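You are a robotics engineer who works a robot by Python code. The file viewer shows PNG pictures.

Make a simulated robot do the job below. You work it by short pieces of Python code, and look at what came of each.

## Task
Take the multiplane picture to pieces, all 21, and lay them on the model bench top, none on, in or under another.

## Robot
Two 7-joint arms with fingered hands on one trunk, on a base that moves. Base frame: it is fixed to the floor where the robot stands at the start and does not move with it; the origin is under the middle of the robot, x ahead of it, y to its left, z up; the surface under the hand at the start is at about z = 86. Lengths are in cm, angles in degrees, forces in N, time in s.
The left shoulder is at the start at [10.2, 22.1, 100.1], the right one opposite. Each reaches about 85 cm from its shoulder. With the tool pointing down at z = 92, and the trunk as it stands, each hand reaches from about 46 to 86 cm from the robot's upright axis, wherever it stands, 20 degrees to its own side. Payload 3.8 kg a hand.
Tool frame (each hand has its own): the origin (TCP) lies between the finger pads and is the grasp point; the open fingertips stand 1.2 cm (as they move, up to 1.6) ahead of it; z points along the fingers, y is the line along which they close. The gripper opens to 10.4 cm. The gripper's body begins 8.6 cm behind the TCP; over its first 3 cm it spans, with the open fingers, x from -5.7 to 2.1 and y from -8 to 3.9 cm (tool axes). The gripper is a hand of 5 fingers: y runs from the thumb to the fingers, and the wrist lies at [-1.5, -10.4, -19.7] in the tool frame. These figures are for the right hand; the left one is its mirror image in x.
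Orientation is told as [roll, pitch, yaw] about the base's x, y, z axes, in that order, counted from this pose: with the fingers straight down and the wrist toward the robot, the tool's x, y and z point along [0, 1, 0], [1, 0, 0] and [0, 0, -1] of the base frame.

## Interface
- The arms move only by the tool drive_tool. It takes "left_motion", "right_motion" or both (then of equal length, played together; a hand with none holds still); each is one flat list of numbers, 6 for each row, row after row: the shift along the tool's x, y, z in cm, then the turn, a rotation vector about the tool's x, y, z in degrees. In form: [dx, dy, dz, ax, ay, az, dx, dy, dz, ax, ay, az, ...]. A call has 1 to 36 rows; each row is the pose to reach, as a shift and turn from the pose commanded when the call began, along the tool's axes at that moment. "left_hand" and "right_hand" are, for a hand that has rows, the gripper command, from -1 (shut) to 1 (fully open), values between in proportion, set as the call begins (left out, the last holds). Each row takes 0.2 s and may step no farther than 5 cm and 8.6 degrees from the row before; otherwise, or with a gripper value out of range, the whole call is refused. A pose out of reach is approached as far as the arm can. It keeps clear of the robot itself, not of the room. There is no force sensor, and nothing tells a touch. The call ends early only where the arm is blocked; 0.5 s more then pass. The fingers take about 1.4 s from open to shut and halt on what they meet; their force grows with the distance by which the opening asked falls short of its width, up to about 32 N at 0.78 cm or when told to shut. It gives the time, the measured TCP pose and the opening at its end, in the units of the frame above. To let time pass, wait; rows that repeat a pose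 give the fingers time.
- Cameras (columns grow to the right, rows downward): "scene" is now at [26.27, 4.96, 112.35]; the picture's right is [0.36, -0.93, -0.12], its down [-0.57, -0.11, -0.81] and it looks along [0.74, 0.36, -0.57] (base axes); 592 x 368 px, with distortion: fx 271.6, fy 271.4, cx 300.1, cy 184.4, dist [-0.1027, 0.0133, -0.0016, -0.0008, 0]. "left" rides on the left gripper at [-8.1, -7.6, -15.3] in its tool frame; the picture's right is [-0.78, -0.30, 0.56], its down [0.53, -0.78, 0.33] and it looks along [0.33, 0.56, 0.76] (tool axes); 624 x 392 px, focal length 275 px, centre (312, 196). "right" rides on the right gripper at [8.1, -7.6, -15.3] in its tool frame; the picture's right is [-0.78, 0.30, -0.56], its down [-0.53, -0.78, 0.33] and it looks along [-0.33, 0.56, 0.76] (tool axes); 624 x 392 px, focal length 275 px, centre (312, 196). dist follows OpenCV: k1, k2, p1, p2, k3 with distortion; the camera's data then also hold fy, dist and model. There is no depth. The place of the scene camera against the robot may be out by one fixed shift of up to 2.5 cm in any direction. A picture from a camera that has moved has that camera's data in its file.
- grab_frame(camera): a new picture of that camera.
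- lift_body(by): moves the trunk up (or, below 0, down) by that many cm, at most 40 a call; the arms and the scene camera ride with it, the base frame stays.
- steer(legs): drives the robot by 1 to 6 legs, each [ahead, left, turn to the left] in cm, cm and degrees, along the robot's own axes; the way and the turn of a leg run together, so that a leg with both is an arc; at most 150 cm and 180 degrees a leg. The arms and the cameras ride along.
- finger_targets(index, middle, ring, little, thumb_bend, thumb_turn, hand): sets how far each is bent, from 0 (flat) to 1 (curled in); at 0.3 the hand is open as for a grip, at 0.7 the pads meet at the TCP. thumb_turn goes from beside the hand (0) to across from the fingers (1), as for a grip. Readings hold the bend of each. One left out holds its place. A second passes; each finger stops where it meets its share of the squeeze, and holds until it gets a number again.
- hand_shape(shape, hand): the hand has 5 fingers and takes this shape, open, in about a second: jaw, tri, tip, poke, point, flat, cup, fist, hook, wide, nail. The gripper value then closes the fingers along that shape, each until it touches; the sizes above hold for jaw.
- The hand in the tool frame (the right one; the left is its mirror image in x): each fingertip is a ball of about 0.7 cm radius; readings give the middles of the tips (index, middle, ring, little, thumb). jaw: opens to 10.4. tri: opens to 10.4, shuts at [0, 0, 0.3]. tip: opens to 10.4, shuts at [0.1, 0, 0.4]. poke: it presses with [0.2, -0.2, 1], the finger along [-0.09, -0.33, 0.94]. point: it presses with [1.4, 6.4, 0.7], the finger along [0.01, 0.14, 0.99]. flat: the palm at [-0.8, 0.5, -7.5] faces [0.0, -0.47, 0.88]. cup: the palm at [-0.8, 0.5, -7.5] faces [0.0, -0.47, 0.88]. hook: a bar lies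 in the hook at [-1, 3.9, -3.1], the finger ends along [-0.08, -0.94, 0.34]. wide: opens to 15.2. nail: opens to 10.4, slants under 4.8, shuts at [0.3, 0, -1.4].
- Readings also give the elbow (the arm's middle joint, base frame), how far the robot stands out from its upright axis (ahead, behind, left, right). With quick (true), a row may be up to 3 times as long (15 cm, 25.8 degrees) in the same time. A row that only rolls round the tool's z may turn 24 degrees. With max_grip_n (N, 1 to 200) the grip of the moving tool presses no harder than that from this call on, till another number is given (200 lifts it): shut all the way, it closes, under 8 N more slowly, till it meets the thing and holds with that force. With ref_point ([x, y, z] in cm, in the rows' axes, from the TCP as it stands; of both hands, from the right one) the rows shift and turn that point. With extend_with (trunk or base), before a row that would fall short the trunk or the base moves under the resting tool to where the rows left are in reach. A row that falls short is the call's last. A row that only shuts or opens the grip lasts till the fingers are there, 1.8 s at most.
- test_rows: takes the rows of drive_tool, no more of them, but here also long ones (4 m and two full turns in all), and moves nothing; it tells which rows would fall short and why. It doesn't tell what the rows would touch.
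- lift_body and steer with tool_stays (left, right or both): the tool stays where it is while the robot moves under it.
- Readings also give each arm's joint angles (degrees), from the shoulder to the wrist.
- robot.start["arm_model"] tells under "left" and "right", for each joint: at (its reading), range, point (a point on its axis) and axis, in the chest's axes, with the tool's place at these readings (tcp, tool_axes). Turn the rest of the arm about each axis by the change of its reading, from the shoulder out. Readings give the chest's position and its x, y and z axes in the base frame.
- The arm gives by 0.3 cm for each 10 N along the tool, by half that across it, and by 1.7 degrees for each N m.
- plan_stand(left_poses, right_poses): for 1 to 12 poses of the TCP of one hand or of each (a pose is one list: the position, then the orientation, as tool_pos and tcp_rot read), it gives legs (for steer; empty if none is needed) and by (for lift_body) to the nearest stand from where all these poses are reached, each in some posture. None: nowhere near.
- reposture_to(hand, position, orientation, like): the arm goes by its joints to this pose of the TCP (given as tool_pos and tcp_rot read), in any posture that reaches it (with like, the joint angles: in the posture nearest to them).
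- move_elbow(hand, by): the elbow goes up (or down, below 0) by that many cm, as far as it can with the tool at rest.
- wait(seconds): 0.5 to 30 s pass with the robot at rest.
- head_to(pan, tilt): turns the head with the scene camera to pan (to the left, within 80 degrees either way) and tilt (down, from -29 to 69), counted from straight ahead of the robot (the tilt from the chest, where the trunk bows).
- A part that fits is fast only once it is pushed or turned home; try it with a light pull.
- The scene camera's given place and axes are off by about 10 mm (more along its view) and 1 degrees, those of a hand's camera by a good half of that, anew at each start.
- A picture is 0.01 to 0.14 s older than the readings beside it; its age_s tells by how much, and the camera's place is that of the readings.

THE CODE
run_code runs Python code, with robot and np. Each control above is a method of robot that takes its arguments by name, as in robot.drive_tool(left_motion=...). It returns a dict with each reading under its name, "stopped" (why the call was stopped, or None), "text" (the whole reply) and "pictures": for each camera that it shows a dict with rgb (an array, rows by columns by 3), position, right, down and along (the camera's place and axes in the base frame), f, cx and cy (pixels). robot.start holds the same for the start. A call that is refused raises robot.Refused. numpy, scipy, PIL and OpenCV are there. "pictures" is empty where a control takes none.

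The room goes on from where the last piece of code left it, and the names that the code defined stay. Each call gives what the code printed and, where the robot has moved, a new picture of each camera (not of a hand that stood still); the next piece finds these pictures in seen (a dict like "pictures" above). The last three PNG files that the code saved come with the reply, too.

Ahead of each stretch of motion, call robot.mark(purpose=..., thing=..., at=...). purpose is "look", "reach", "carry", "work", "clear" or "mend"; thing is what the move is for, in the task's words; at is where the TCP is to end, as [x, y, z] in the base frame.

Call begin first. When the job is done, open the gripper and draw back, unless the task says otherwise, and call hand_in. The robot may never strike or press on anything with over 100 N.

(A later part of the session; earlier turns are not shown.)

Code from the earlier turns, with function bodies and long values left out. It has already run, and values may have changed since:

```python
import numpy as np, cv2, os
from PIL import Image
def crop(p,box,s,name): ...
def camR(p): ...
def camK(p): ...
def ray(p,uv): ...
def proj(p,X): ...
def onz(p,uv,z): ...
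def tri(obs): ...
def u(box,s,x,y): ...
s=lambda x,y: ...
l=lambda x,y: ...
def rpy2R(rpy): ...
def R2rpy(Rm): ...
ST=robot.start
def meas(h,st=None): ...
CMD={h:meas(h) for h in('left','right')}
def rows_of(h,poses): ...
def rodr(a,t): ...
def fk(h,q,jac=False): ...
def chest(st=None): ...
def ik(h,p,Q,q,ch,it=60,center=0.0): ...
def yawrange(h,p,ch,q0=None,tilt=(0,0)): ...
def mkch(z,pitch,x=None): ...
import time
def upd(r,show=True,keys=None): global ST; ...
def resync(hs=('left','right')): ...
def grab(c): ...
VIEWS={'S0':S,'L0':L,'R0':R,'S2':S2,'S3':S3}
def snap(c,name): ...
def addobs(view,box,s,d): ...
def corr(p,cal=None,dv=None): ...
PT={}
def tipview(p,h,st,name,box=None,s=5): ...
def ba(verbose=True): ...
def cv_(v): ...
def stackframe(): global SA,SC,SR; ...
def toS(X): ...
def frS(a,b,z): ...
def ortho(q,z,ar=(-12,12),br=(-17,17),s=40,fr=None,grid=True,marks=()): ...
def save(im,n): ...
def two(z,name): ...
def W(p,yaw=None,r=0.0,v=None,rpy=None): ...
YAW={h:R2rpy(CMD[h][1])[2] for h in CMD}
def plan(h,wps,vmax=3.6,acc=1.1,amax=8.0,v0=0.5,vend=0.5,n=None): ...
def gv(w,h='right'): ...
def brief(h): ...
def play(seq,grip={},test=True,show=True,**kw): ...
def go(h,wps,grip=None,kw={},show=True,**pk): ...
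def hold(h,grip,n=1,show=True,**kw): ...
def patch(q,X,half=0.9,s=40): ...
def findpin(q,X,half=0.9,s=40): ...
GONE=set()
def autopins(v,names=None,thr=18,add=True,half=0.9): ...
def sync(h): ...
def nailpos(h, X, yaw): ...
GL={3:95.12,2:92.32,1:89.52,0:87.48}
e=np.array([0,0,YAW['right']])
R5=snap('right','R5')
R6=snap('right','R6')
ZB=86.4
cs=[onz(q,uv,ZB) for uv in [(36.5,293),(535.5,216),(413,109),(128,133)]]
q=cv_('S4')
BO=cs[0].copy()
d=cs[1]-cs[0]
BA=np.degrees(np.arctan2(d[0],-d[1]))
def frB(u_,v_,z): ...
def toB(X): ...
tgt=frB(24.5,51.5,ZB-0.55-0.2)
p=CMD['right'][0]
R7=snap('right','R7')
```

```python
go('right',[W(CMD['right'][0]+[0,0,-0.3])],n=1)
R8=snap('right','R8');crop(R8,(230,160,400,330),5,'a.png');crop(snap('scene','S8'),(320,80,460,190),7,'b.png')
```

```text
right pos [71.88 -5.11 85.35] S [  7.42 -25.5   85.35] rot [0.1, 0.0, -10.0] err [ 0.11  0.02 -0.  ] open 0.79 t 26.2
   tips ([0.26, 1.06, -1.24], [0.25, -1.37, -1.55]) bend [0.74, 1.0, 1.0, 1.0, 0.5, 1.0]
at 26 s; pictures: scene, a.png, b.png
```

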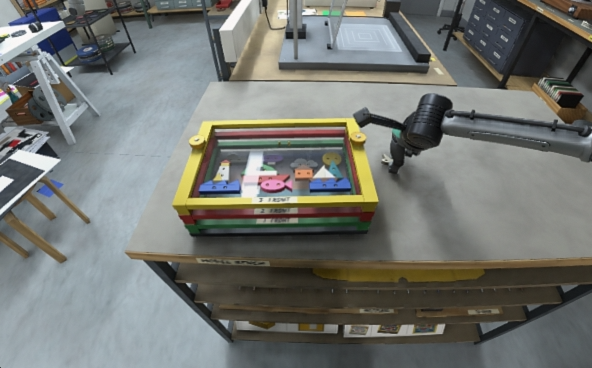

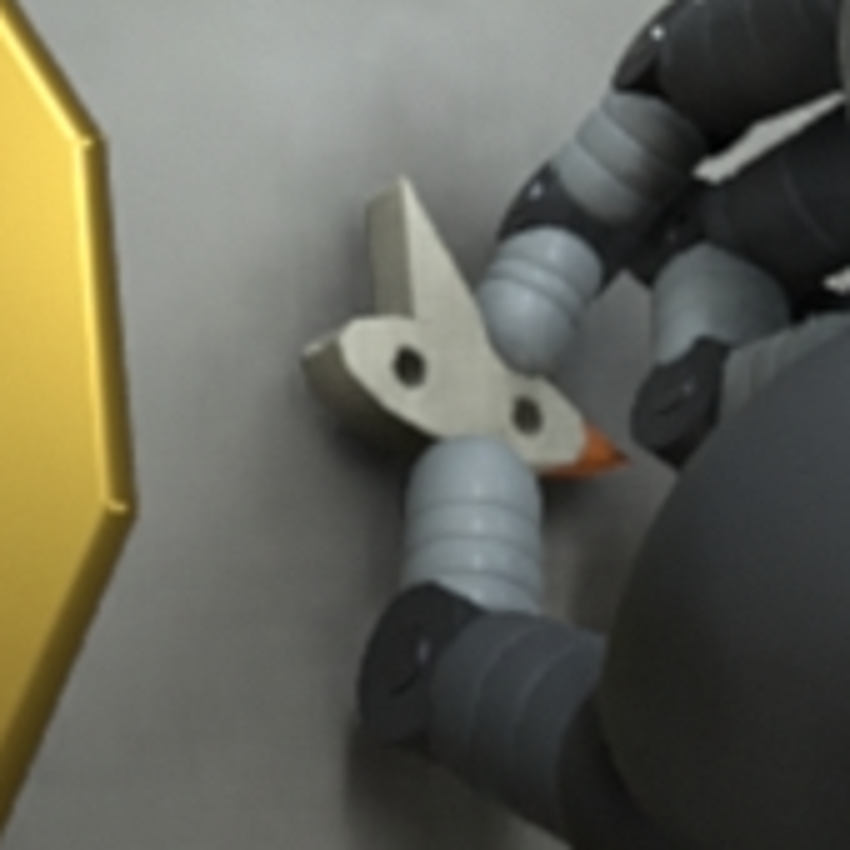

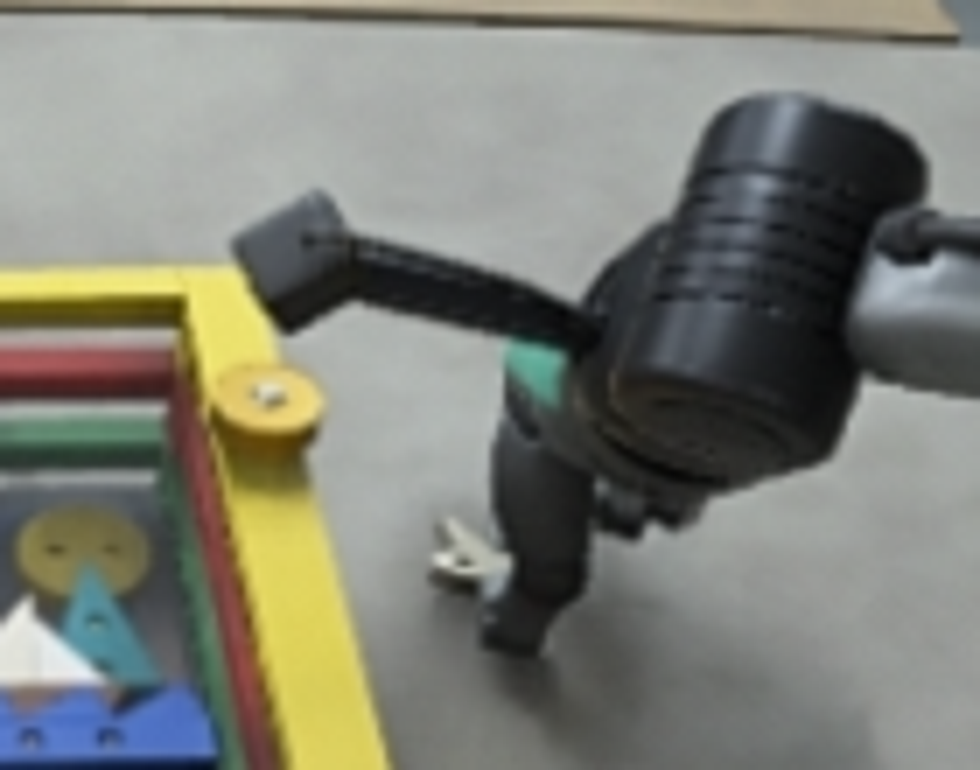

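```python
def tile(items,n,s=10,h=12):
    ims=[]
    for v,(x,y) in items:
        im=Image.fromarray(VIEWS[v]['rgb']).crop((x-h,y-h,x+h,y+h)).resize((2*h*s,2*h*s),Image.BICUBIC);ims.append(np.array(im))
    save(np.hstack(ims),n)
tile([('L0',(362,380)),('S0',(133,225)),('S2',(37,293)),('S3',(131,89)),('S4',(126,251))],'a.png')
tile([('L0',(267,147)),('L1',(313,137)),('S2',(128,133)),('S4',(211,82))],'b.png')
```

```text
at 26 s; pictures: a.png, b.png
```

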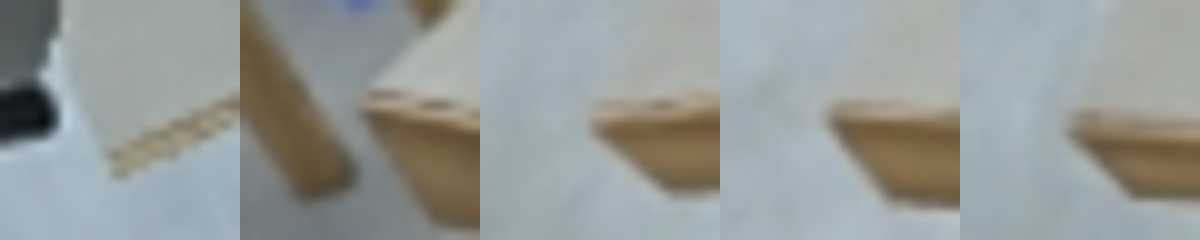

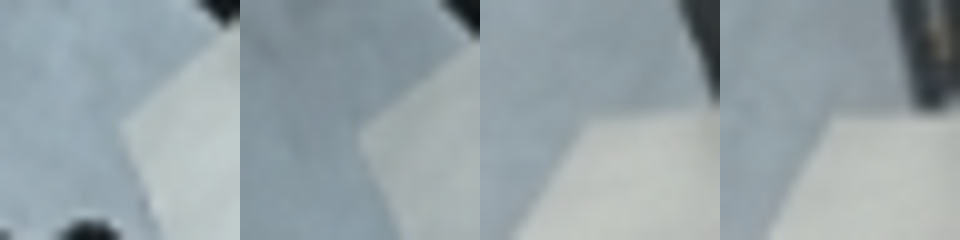

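```python
def tt(items,picks,s=10,h=12):
    return tri([(cv_(v),(x-h+(px-i*2*h*s)/s-.5,y-h+py/s-.5)) for i,((v,(x,y)),(px,py)) in enumerate(zip(items,picks))])
print(tt([('L0',(362,380)),('S0',(133,225)),('S2',(37,293)),('S3',(131,89)),('S4',(126,251))],[(114,181),(355,108),(590,123),(826,115),(1061,132)]))
print(tt([('L0',(267,147)),('L1',(313,137)),('S2',(128,133)),('S4',(211,82))],[(118,126),(356,136),(585,122),(830,117)]))
```

```text
(array([44.62, 45.72, 85.8 ]), [0.11, 0.1, 0.06, 0.13, 0.05])
(array([106.32,  49.53,  85.93]), [0.09, 0.08, 0.07, 0.11])
at 26 s; pictures: none, as the robot has not moved
```

```python
ZB=85.85
q=cv_('S2');cs=[onz(q,uv,ZB) for uv in [(36,292.8),(535.5,216),(413,109),(128,133)]]
BO=np.array([44.6,45.7,ZB]);d=cs[1]-cs[0];BA=np.degrees(np.arctan2(d[0],-d[1]));print(cs,BA,[toB(c) for c in cs],[toB(PT[k]) for k in('yFL','yFR','yBL','yBR')])
go('right',[W(CMD['right'][0]+[0,0,-0.25])],n=1)
robot.mark(purpose='clear',thing='bird figure',at=list((CMD['right'][0]+[0,0,12]).round(1)))
hold('right',gv(3.0))
p=CMD['right'][0].copy()
robot.mark(purpose='reach',thing='fish figure',at=list(frS(-7.15,-0.15,96.2).round(1)))
go('right',[W(p+[0,0,3],r=2),W(p+[0,0,18],r=6),W(frS(-7.15,-4,104),SA+90)])
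r=upd(robot.hand_shape(shape='tip',hand='right'),False);brief('right')
R9=snap('right','R9');autopins('R9')
```

```text
[array([44.63, 45.51, 85.85]), array([ 51.1 , -63.53,  85.85]), array([112.94, -59.76,  85.85]), array([106.12,  48.84,  85.85])] 3.3967881421832655 [array([0.02, 0.19]), array([  0.02, 109.43]), array([ 61.98, 109.33]), array([61.6 ,  0.51])] [array([ 3.59, 11.99]), array([ 5.35, 43.88]), array([25.52, 10.6 ]), array([27.24, 42.63])]
right pos [71.79 -5.   85.34] S [  7.34 -25.38  85.34] rot [0.2, -0.1, -10.0] err [0.02 0.13 0.24] open 0.87 t 26.8
   tips ([0.32, 0.96, -1.36], [0.25, -1.37, -1.55]) bend [0.74, 1.0, 1.0, 1.0, 0.5, 1.0]
right pos [71.88 -5.12 85.18] S [  7.42 -25.51  85.18] rot [0.1, 0.0, -10.0] err [0.11 0.01 0.08] open 3.4 t 28.3
   tips ([0.21, 2.11, -1.51], [0.2, -2.34, -1.61]) bend [0.71, 0.94, 0.96, 0.97, 0.47, 1.0]
right pos [ 54.92  14.57 104.03] S [ -7.2   -4.02 104.03] rot [-0.2, 0.2, 96.5] err [-0.05 -0.03  0.03] open 3.06 t 33.0
   tips ([0.14, 2.28, -1.41], [0.19, -2.33, -1.51]) bend [0.7, 0.93, 0.95, 0.96, 0.5, 1.0]
right pos [ 54.92  14.55 104.05] S [ -7.2   -4.04 104.05] rot [-0.2, 0.2, 96.6] err [-0.05 -0.05  0.05] open 9.41 t 33.9
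   tips ([0.11, 5.77, 0.26], [0.12, -5.82, 0.2]) bend [0.31, 0.93, 0.95, 0.96, 0.32, 0.97]
R9 15 pins, median offset (stack axes) [-0.29  0.22] ['waveL1', 'waveL2', 'waveR1', 'waveR2', 'fish1', 'fish2', 'sail1', 'sail2', 'steam1', 'steam2', 'buoy2', 'tree2', 'house1', 'hill1', 'hill2']
at 34 s; pictures: scene, right
```

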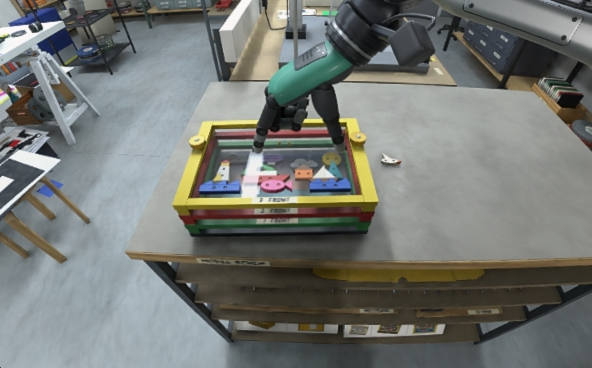

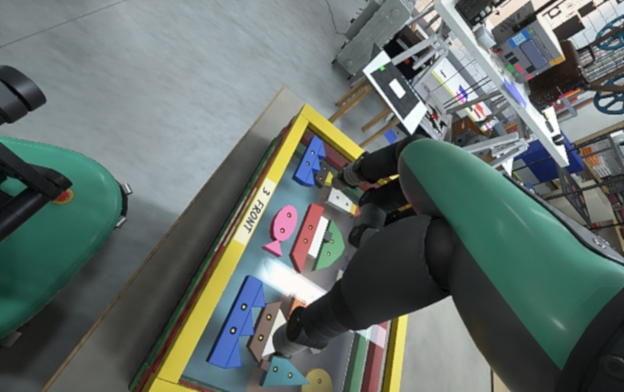

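```python
ba();stackframe();print(SC,SA,[(n,toS(PT[n])) for n in('fish1','fish2','waveL1','waveR1','nutR','nutL')])
zt=PT['fish1'][2]
save(np.vstack([ortho(cv_('R9'),zt,(-11.5,-4),(-16.5,16.5),45),ortho(cv_('R2'),zt,(-11.5,-4),(-16.5,16.5),45),ortho(cv_('L1'),zt,(-11.5,-4),(-16.5,16.5),45)]),'a.png')
crop(snap('scene','S9'),(230,10,460,200),5,'b.png')
```

```text
L0 rms 0.19 max 0.75 [ 0.01  0.09  0.02 -0.08 -0.03  0.03]
R0 rms 0.19 max 0.57 [ 0.06  0.08 -0.05 -0.05  0.01 -0.09]
R1 rms 0.15 max 0.58 [-0.02 -0.05  0.02  0.    0.03  0.12]
L1 rms 0.14 max 0.41 [ 0.04 -0.02 -0.05  0.02  0.1  -0.05]
S0 rms 0.19 max 0.52 [ 0.22  0.13  0.13 -0.13  0.07 -0.02]
S2 rms 0.16 max 0.36 [-0.16  0.27 -0.15 -0.03 -0.11 -0.01]
S3 rms 0.14 max 0.29 [ 0.   -0.36  0.05  0.26  0.02  0.05]
S4 rms 0.17 max 0.43 [-0.08 -0.06 -0.01 -0.04 -0.02 -0.02]
R2 rms 0.10 max 0.20 [-0.04  0.   -0.06 -0.01 -0.08 -0.06]
R3 rms 0.09 max 0.22 [ 0.02 -0.03 -0.03  0.05 -0.02  0.01]
R9 rms 0.13 max 0.34 [ 0.04  0.14  0.05 -0.06  0.09  0.01]
tips [[-0.5, 0.2], [0.3, 0.1], [-0.2, 1.0], [-3.1, -0.4], [1.1, -5.9], [-0.1, 0.2], [0.9, -1.4], [-1.4, -0.3], [0.9, 0.3], [-2.1, -1.4], [-0.1, -0.5], [-1.2, -0.6]]
scene [-1.39  0.48  2.03  0.42 -0.42 -0.06] [0.17 0.17 0.15 0.17 0.18 0.16]
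left [ 0.12 -0.36  1.62  0.    0.62 -0.01] [0.08 0.08 0.11 0.16 0.17 0.14]
right [-0.29  0.11  0.45  0.16 -0.57 -0.27] [0.06 0.06 0.1  0.13 0.11 0.12]
point sd [0.12 0.12 0.17]
[61.48 19.37 95.99] 6.511385900116487 [('fish1', array([-7.13,  1.34, 96.07])), ('fish2', array([-7.13, -0.47, 96.07])), ('waveL1', array([-7.54,  9.92, 96.07])), ('waveR1', array([-7.54, -7.87, 96.07])), ('nutR', array([  3.03, -14.87,  97.58])), ('nutL', array([ 3.07, 14.9 , 97.6 ]))]
at 34 s; pictures: a.png, b.png
```

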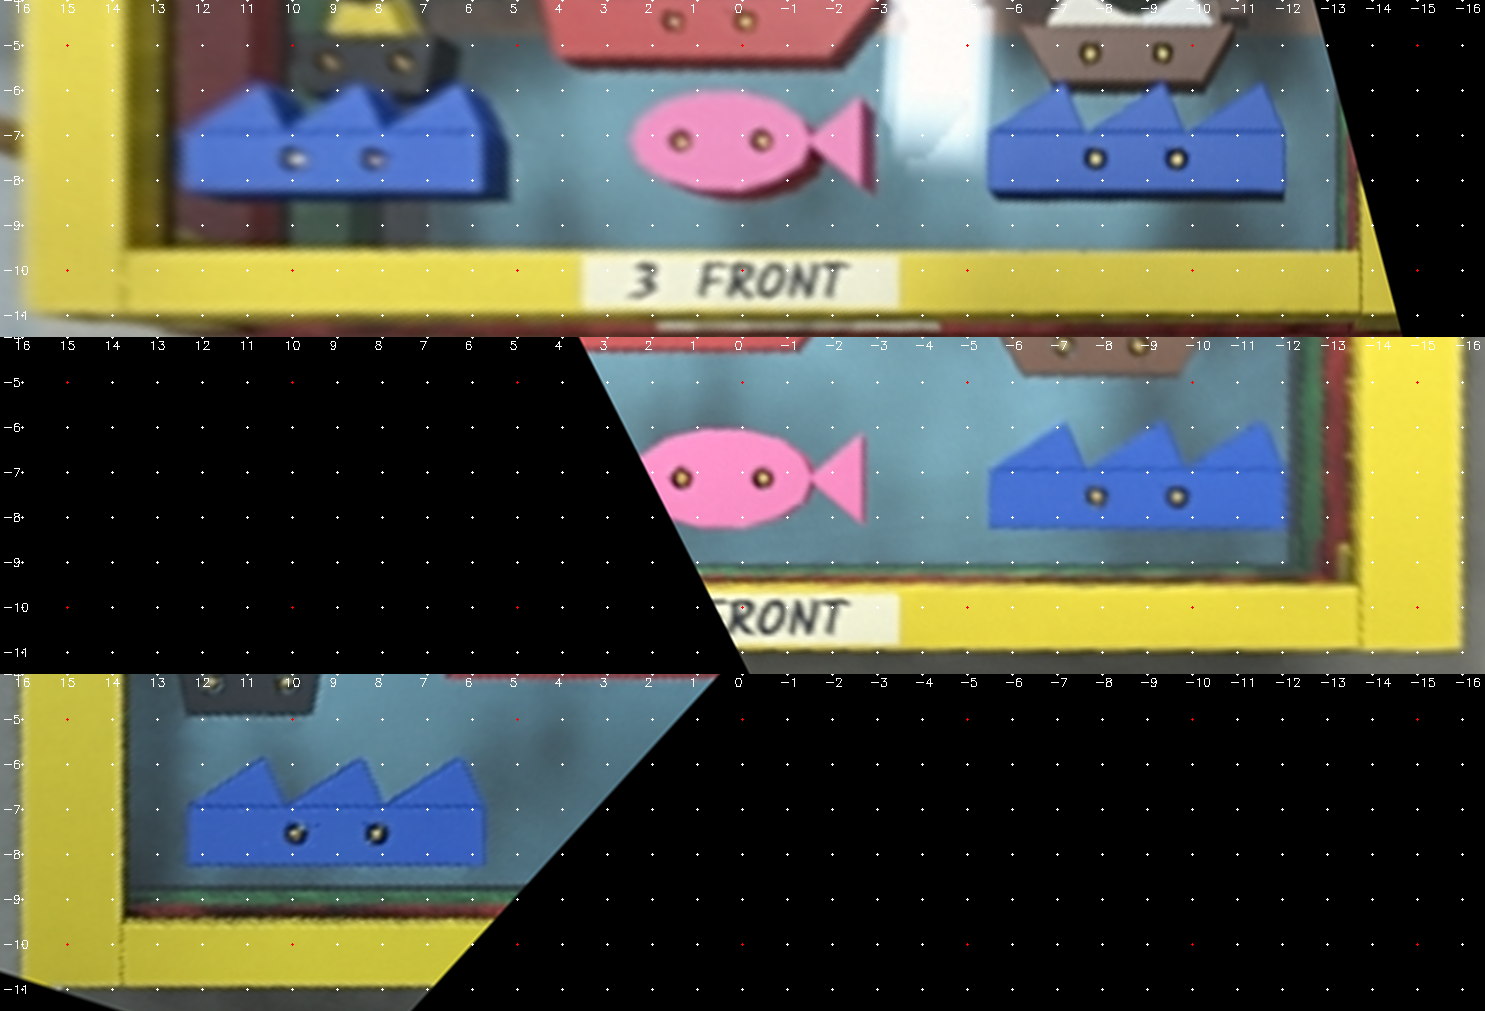

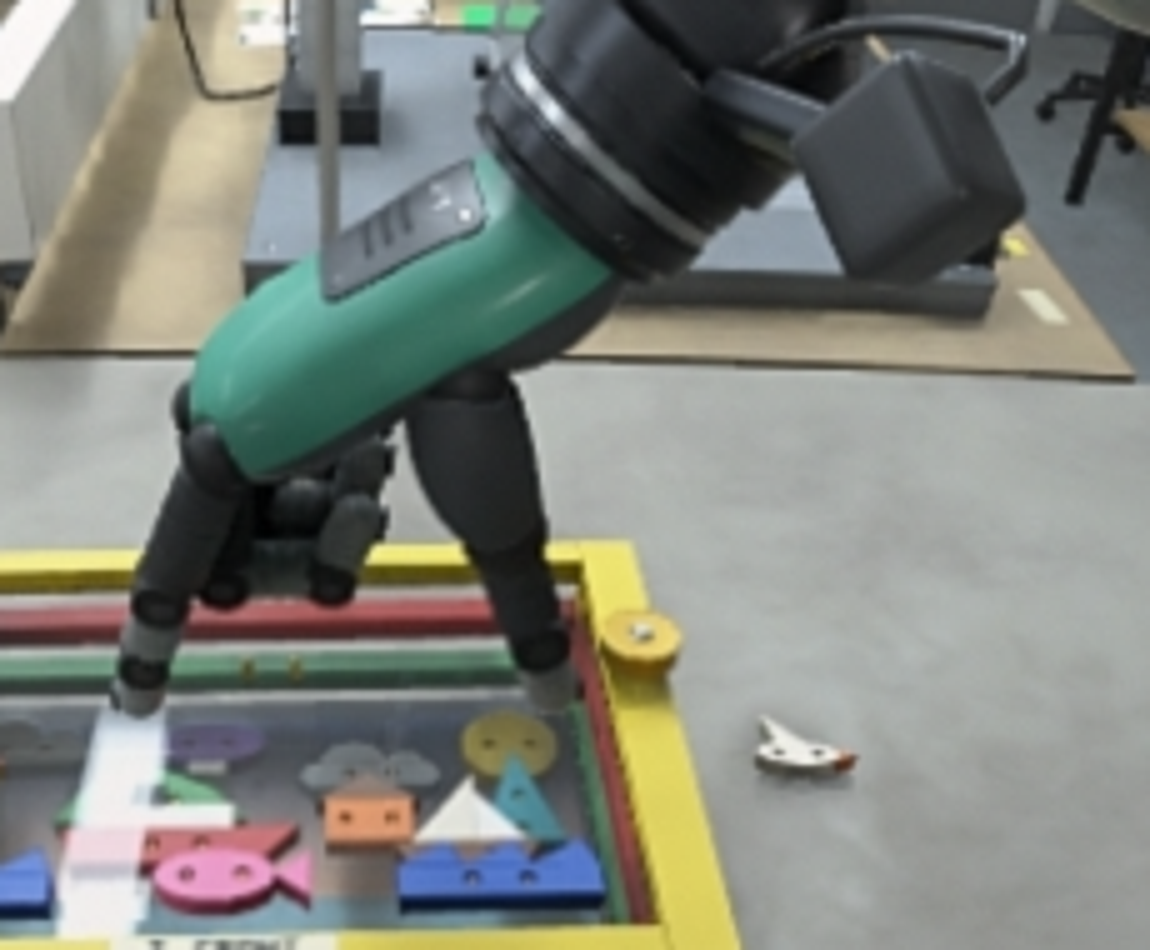

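```python
def tipmid(h):
    T=np.array(ST[h+'_fingertips']);return (T[0]+T[4])/2
def showtips(h,v,z,cen,half=5,name='a.png',s=70):
    q=cv_(v);tp,tR=VIEWS[v]['tool'];T=tp+np.array(ST[h+'_fingertips'])@tR.T
    ids=[0,4] if ST[h+'_shape'] in('tip','nail') else ([0,1,4] if ST[h+'_shape']=='tri' else [0,1,2,3,4])
    ms=[(*toS(T[i])[:2],0.7) for i in ids];print('tips in S',[toS(T[i]) for i in ids])
    save(ortho(q,z,(cen[0]-half,cen[0]+half),(cen[1]-half*1.4,cen[1]+half*1.4),s,marks=ms),name)
sync('right')
go('right',[W(frS(-7.13+0.1,-0.15,101),SA+90,r=2),W(frS(-7.13+0.1,-0.15,98.6))],grip=gv(6.3))
snap('right','R10');autopins('R10',add=False);showtips('right','R10',96.05,(-7,0))
```

```text
right pos [54.51 18.45 98.47] S [-7.03 -0.12 98.47] rot [0.1, -0.1, 96.5] err [-0.01  0.02 -0.13] open 6.27 t 35.4
   tips ([-0.06, 3.8, 0.44], [0.06, -3.91, 0.28]) bend [0.46, 0.93, 0.95, 0.96, 0.46, 1.0]
R10 10 pins, median offset (stack axes) [-0.25 -0.1 ] ['waveL1', 'waveL2', 'fish1', 'fish2', 'steam1', 'steam2', 'buoy1', 'house1', 'house2', 'cloudR1']
tips in S [array([-6.97,  3.68, 98.04]), array([-7.09, -4.03, 98.18])]
at 35 s; pictures: scene, right, a.png
```

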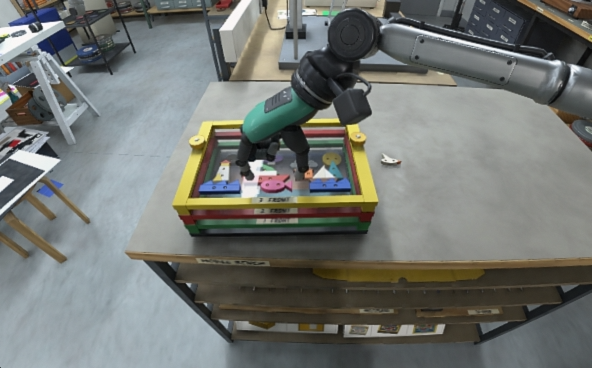

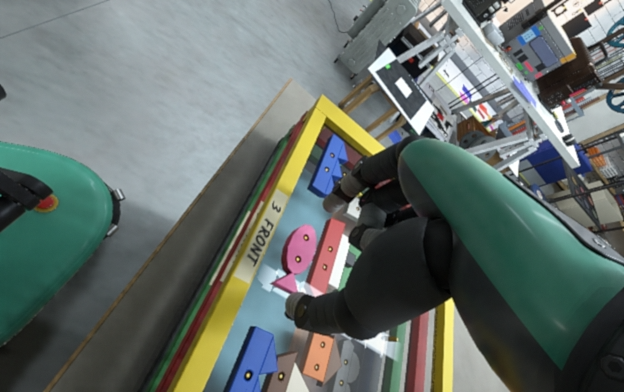

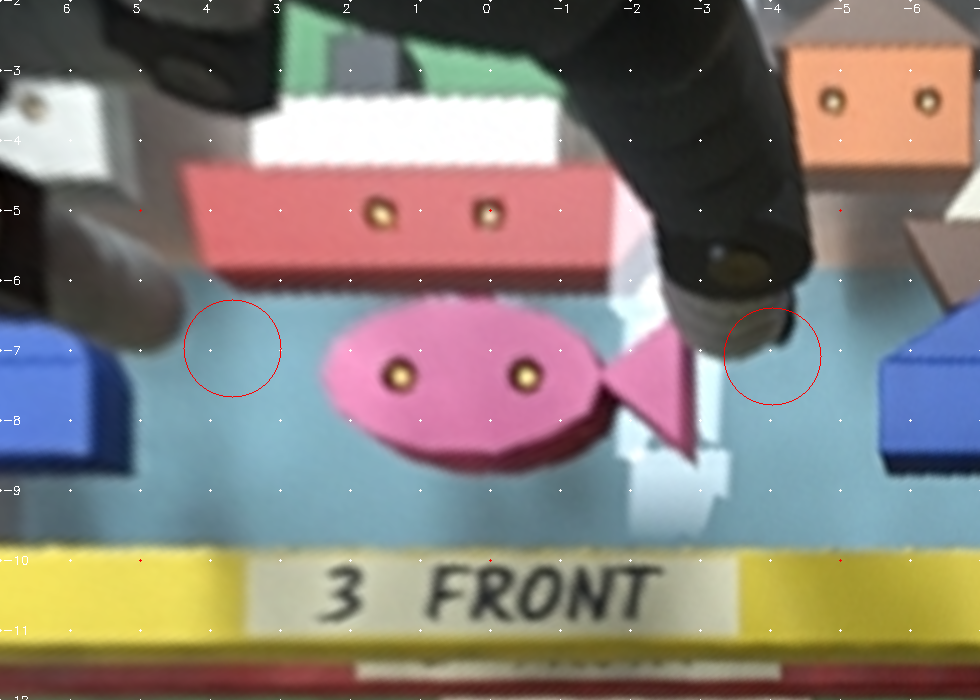

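```python
def locate(v,fig):
    q=cv_(v);ds=[]
    for i in '12':
        r_=findpin(q,PT[fig+i])
        if r_ and r_[1]>15: ds.append(r_[2])
    print(fig,'pin offsets',[(d@SR)[:2] for d in ds])
    if len(ds)==2 and np.linalg.norm(ds[0]-ds[1])<0.25: return np.mean(ds,0)
    return None
def tcp_for(h,X,yaw,z,dy=0):
    m=tipmid(h);Q=rpy2R([0,0,yaw]);p=np.array(X,float)-Q@np.array([m[0],m[1]+dy,0]);p[2]=z;return p
def pinch(h,N,up=0.0,n=4):
    e=R2rpy(CMD[h][1]);e[2]=YAW[h]
    play({h:[(CMD[h][0]+[0,0,up],e)]*n},{h:-1},test=False,max_grip_n=N)
def lift(h,ds=(0.3,0.7,1.2,1.8,2.5)):
    e=R2rpy(CMD[h][1]);e[2]=YAW[h];p=CMD[h][0].copy()
    play({h:[(p+[0,0,d],e) for d in ds]},test=False)
sync('right');off=locate('R10','fish')
tg=tcp_for('right',frS(-7.13,-0.15,0)+off,SA+90,GL[3]+0.95)
go('right',[W(tg+[0,0,1.3],SA+90,r=0.5),W(tg,v=0.7)],vend=0.3)
```

```text
fish pin offsets [array([-0.25, -0.08]), array([-0.25, -0.08])]
right pos [54.   18.37 96.34] S [-7.55 -0.15 96.34] rot [0.0, -0.1, 96.6] err [-0.17  0.    0.27] open 6.22 t 36.3
   tips ([-0.06, 3.8, 0.44], [-0.1, -3.97, 0.28]) bend [0.46, 0.93, 0.95, 0.96, 0.46, 0.99]
at 36 s; pictures: scene, right
```

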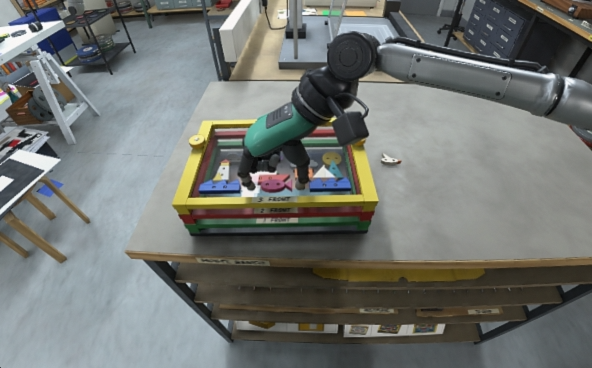

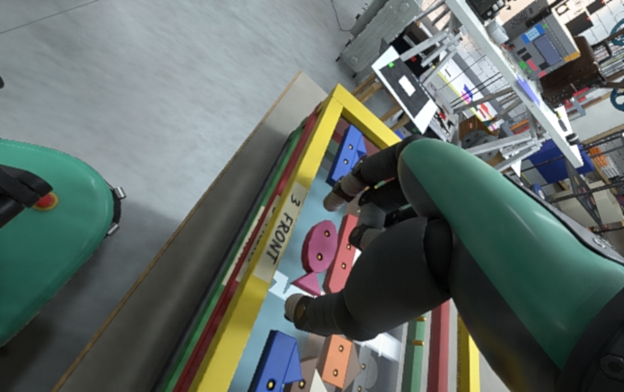

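```python
snap('right','R11');print(locate('R11','fish'));showtips('right','R11',96.05,(-7,0))
```

```text
fish pin offsets [array([0., 0.]), array([0.  , 0.02])]
[-0.    0.01  0.  ]
tips in S [array([-7.49,  3.65, 95.91]), array([-7.44, -4.12, 96.05])]
at 36 s; pictures: a.png
```

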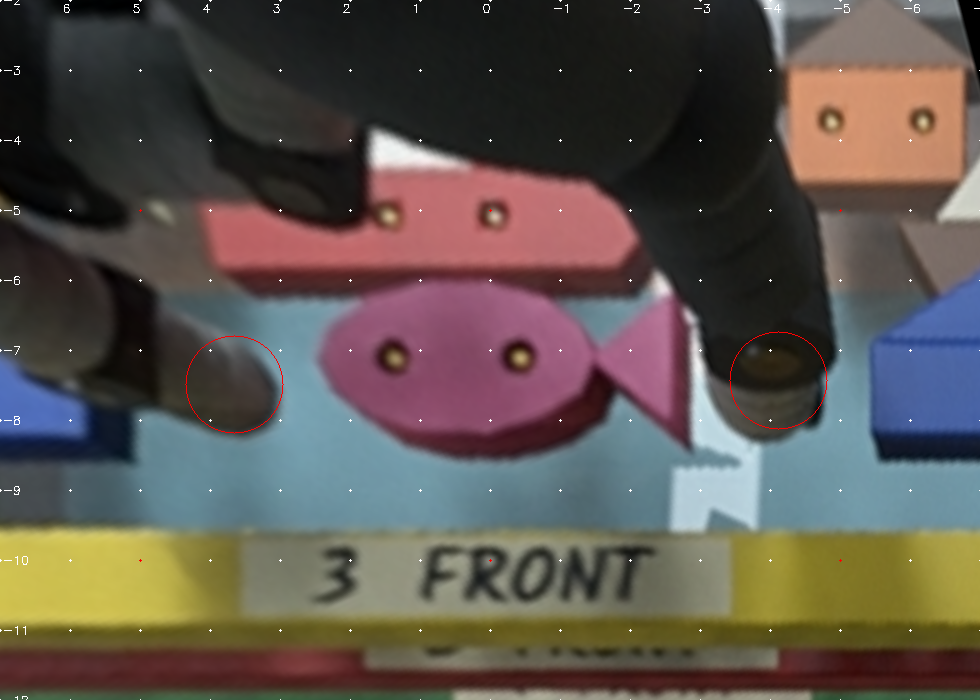

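```python
p=CMD['right'][0].copy();e=np.array([0,0,YAW['right']]);d=SR@np.array([0.3,0.05,0])
play({'right':[(p+d*0.3+[0,0,0.3],e),(p+d+[0,0,0.3],e),(p+d+[0,0,0.1],e)]},test=False)
robot.mark(purpose='work',thing='fish figure',at=list((p+[0,0,2.6]).round(1)))
pinch('right',12)
crop(snap('right','R12'),(240,160,400,350),5,'a.png')
lift('right')
crop(snap('right','R13'),(240,160,400,350),5,'b.png')
```

```text
right pos [54.51 18.46 96.35] S [-7.03 -0.11 96.35] rot [0.0, -0.1, 96.6] err [0.05 0.01 0.18] open 6.49 t 37.4
   tips ([0.01, 3.88, 0.38], [-0.1, -3.97, 0.28]) bend [0.45, 0.93, 0.95, 0.96, 0.44, 1.0]
right pos [54.45 18.67 96.45] S [-7.07  0.1  96.45] rot [0.0, -0.2, 96.6] err [-0.01  0.22  0.28] open 4.73 t 38.7
   tips ([-0.04, 2.88, 0.45], [-0.03, -3.42, 0.34]) bend [0.52, 0.93, 0.95, 0.96, 0.51, 1.0]
right pos [54.49 18.36 98.74] S [-7.06 -0.21 98.74] rot [0.1, -0.1, 96.6] err [ 0.03 -0.09  0.07] open 1.27 t 40.2
   tips ([0.02, 1.41, 0.4], [-0.03, -1.47, 0.32]) bend [0.64, 0.93, 0.95, 0.96, 0.65, 1.0]
at 40 s; pictures: scene, right, a.png, b.png
```

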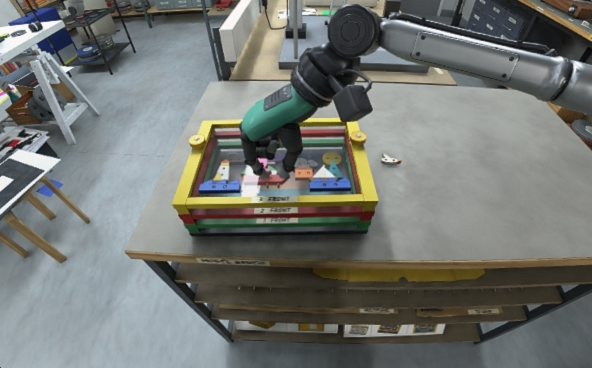

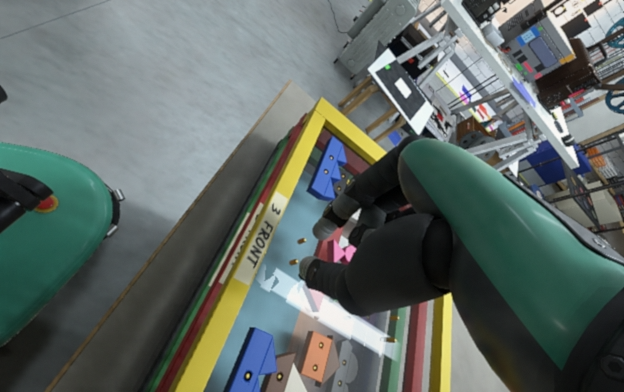

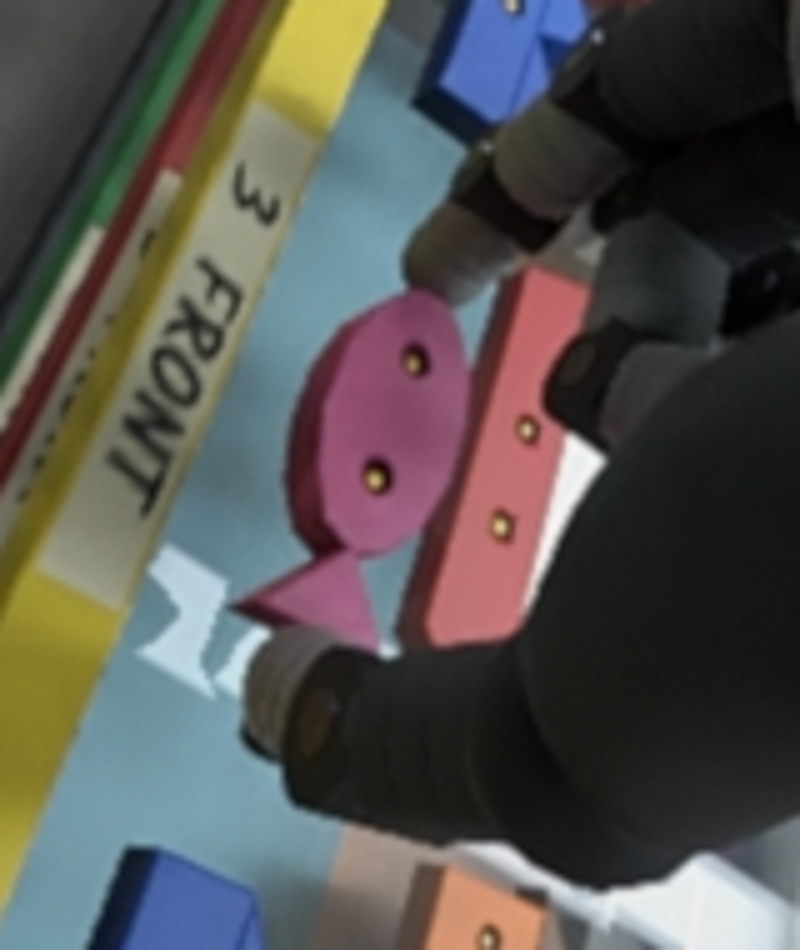

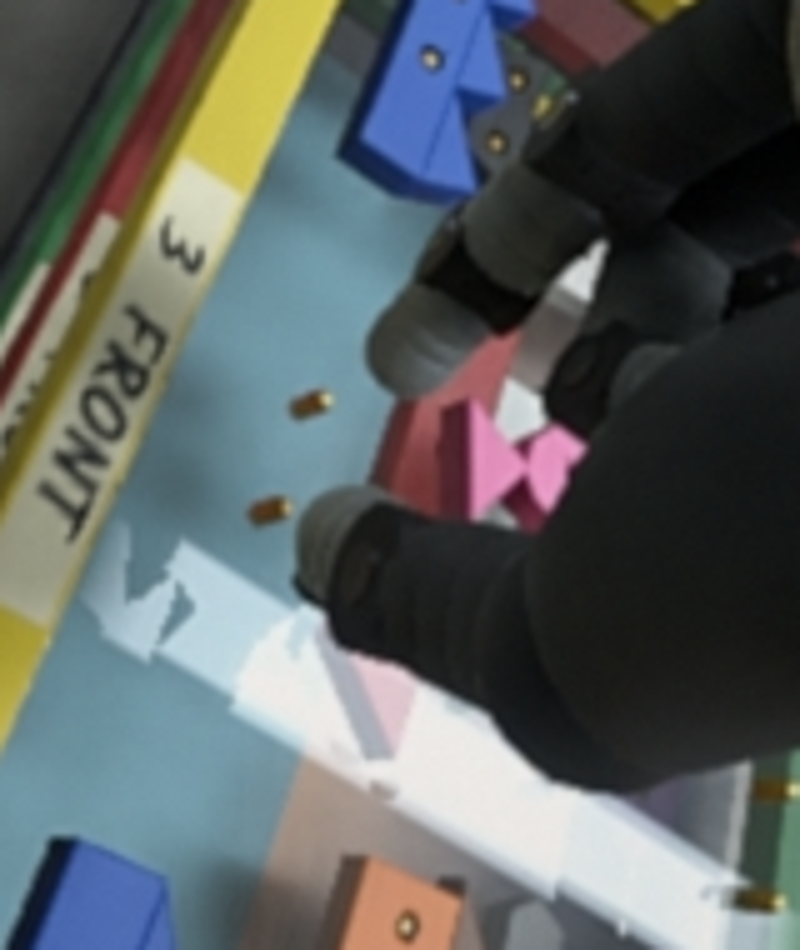

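```python
GONE.add('fish')
snap('right','R14');snap('scene','S10');snap('left','L2')
save(np.hstack([ortho(cv_('L2'),96.0,(-9,7),(-4,8),45),ortho(cv_('S10'),96.0,(-9,7),(-6,6),45)]),'a.png')
save(ortho(cv_('R14'),96.0,(-9,7),(-6,8),45),'b.png')
```

```text
at 40 s; pictures: a.png, b.png
```

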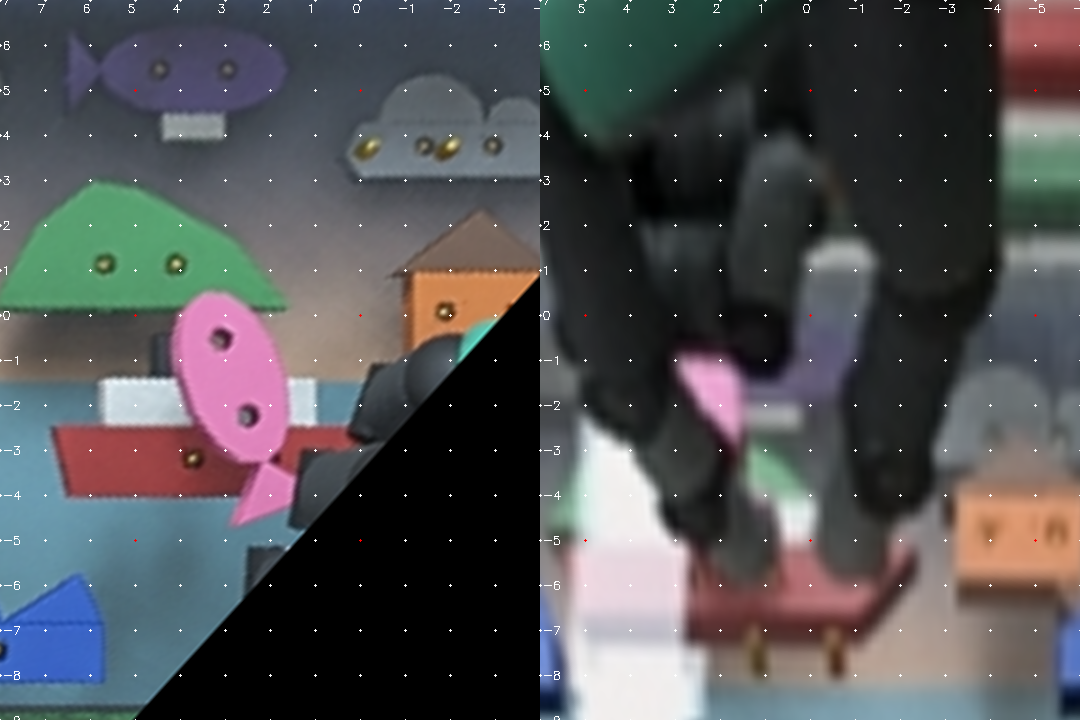

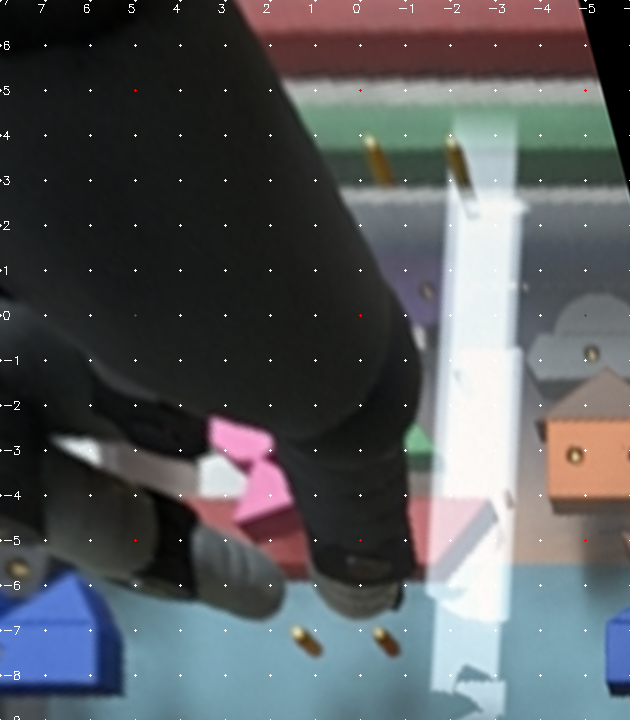

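```python
fy=SA+18.8+90
tg=nailpos('right',frS(-1.55,2.7,GL[3]-0.6-0.12),fy)
robot.mark(purpose='mend',thing='fish figure',at=list(tg.round(1)))
r=upd(robot.hand_shape(shape='nail',hand='right'),False)
sync('right')
go('right',[W(tg+[0,0,4.3],fy,r=1.5),W(tg+[0,0,2.2])],grip=gv(3.7))
time.sleep(0.4)
snap('right','R15');autopins('R15',add=False);showtips('right','R15',96.05,(-1.5,2.7))
```

```text
right pos [59.79 22.17 96.71] S [-1.37  2.97 96.71] rot [0.0, -0.1, 115.4] err [-0.06  0.14  0.11] open 3.53 t 43.1
   tips ([0.16, 2.35, -1.48], [0.17, -2.45, -1.55]) bend [0.7, 0.94, 0.96, 0.97, 0.45, 1.0]
R15 10 pins, median offset (stack axes) [-0.08  0.  ] ['waveL1', 'waveL2', 'waveR1', 'steam2', 'buoy1', 'buoy2', 'house1', 'hill2', 'light1', 'air2']
tips in S [array([-2.28,  5.14, 98.19]), array([-0.73,  0.6 , 98.26])]
at 43 s; pictures: scene, right, a.png
```

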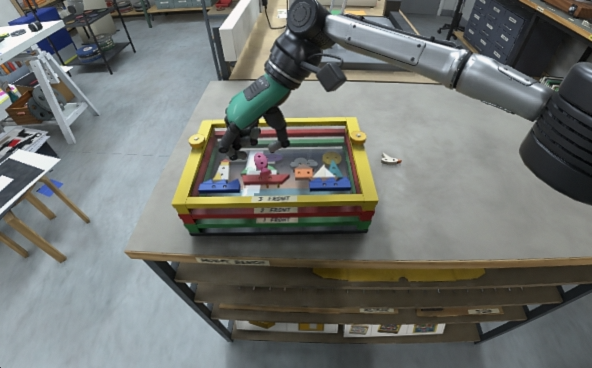

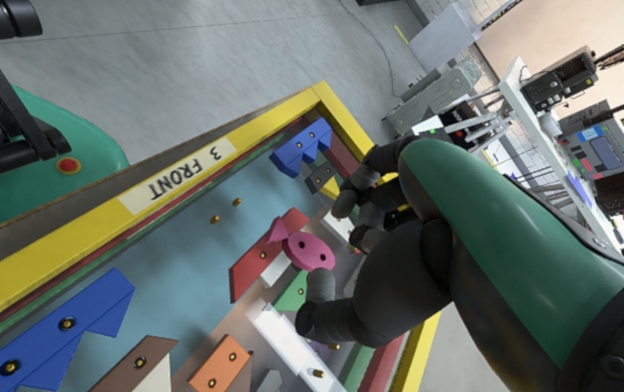

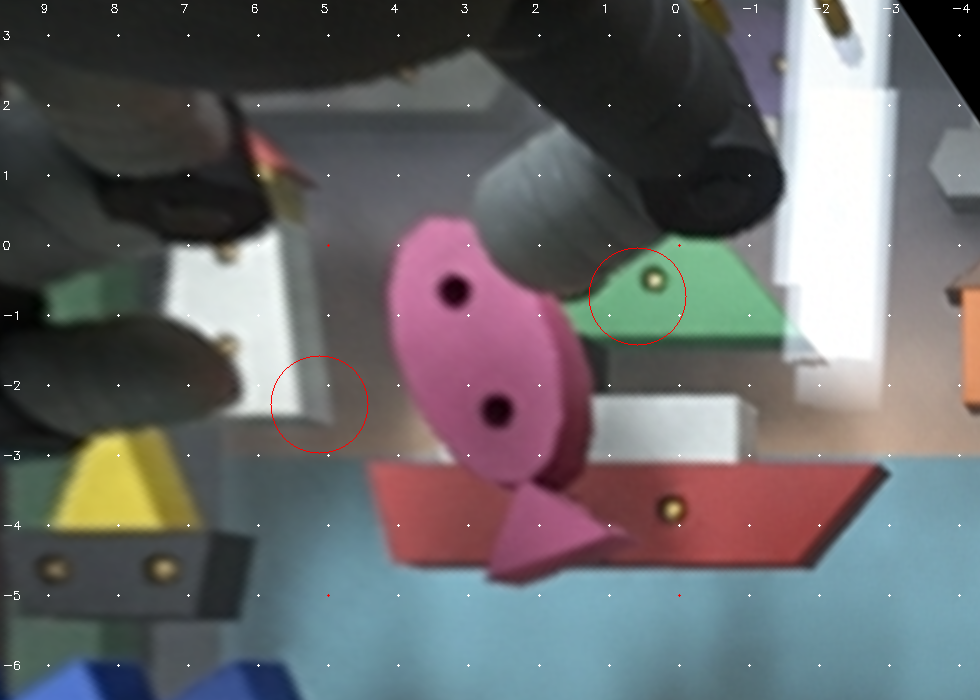

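```python
p=CMD['right'][0].copy()
go('right',[W([p[0],p[1],95.3],r=0.3),W([p[0],p[1],94.33],v=0.6)],vend=0.3)
pinch('right',6,up=0.05,n=5)
lift('right',(0.6,1.4,2.2))
crop(snap('right','R16'),(230,160,400,330),5,'a.png')
```

```text
right pos [59.75 22.36 94.54] S [-1.38  3.17 94.54] rot [-0.1, -0.1, 115.3] err [-0.1   0.33  0.21] open 3.75 t 44.2
   tips ([0.19, 2.47, -1.56], [0.11, -2.69, -1.46]) bend [0.68, 0.93, 0.95, 0.96, 0.45, 1.0]
right pos [59.88 22.25 94.53] S [-1.27  3.04 94.53] rot [-0.1, -0.2, 115.3] err [0.03 0.22 0.15] open 1.59 t 46.3
   tips ([0.22, 1.55, -1.37], [0.26, -1.68, -1.52]) bend [0.73, 0.99, 1.0, 1.0, 0.5, 1.0]
right pos [59.79 22.19 96.52] S [-1.36  2.99 96.52] rot [-0.1, -0.1, 115.3] err [-0.06  0.16 -0.06] open 1.59 t 47.4
   tips ([0.35, 1.46, -1.31], [0.26, -1.68, -1.52]) bend [0.73, 1.0, 1.0, 1.0, 0.5, 1.0]
at 47 s; pictures: scene, right, a.png
```

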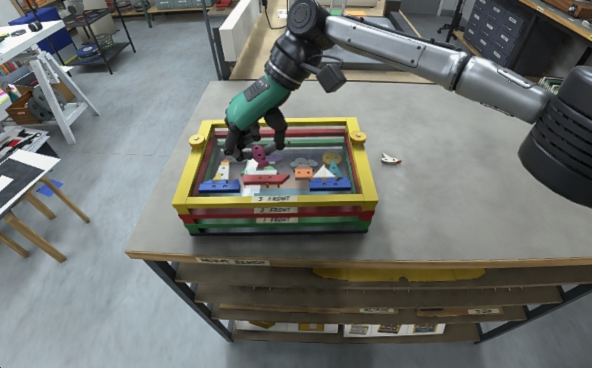

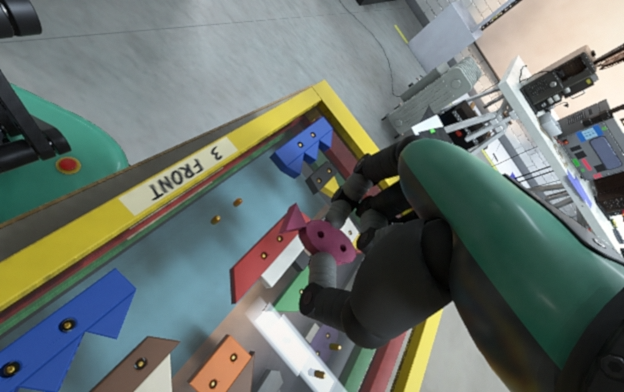

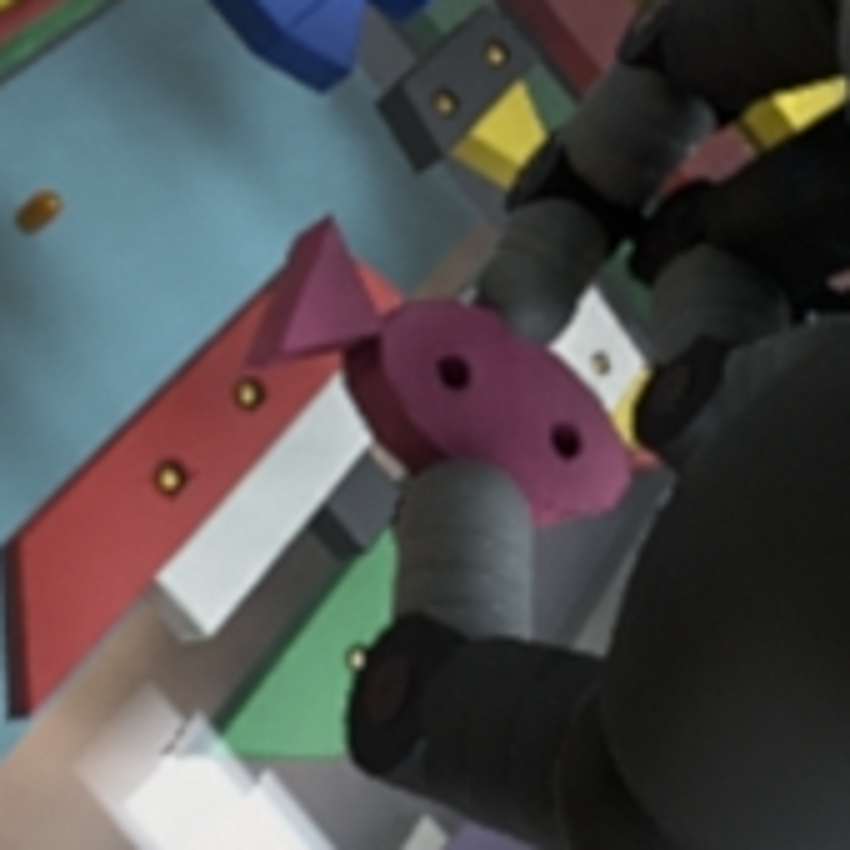

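```python
def carry(h,thing,tgt,yaw,zup,show=True,via=None,vmax=3.2):
    robot.mark(purpose='carry',thing=thing,at=list(np.round(tgt,1)))
    p=CMD[h][0].copy();tgt=np.array(tgt,float)
    wps=[W([p[0],p[1],zup],r=2.5)]+(via or [])+[W([tgt[0],tgt[1],zup],yaw,r=4),W(tgt+[0,0,1.2],r=0.4),W(tgt,v=0.6)]
    go(h,wps,vend=0.3,vmax=vmax,show=show)
def release(h,thing,w,up=0.1):
    robot.mark(purpose='clear',thing=thing,at=list((CMD[h][0]+[0,0,5]).round(1)))
    e=R2rpy(CMD[h][1]);e[2]=YAW[h]
    play({h:[(CMD[h][0]+[0,0,up],e)]*3},{h:gv(w,h)},test=False)
sync('right')
carry('right','fish figure',frB(16,53,85.17),BA+90,101)
crop(snap('right','R17'),(230,160,400,330),5,'a.png')
```

```text
right pos [63.76 -6.31 85.35] S [ -0.65 -25.77  85.35] rot [0.1, 0.2, 93.4] err [ 0.05 -0.05  0.18] open 1.59 t 51.2
   tips ([0.35, 1.46, -1.31], [0.26, -1.68, -1.52]) bend [0.73, 1.0, 1.0, 1.0, 0.5, 1.0]
at 51 s; pictures: scene, right, a.png
```

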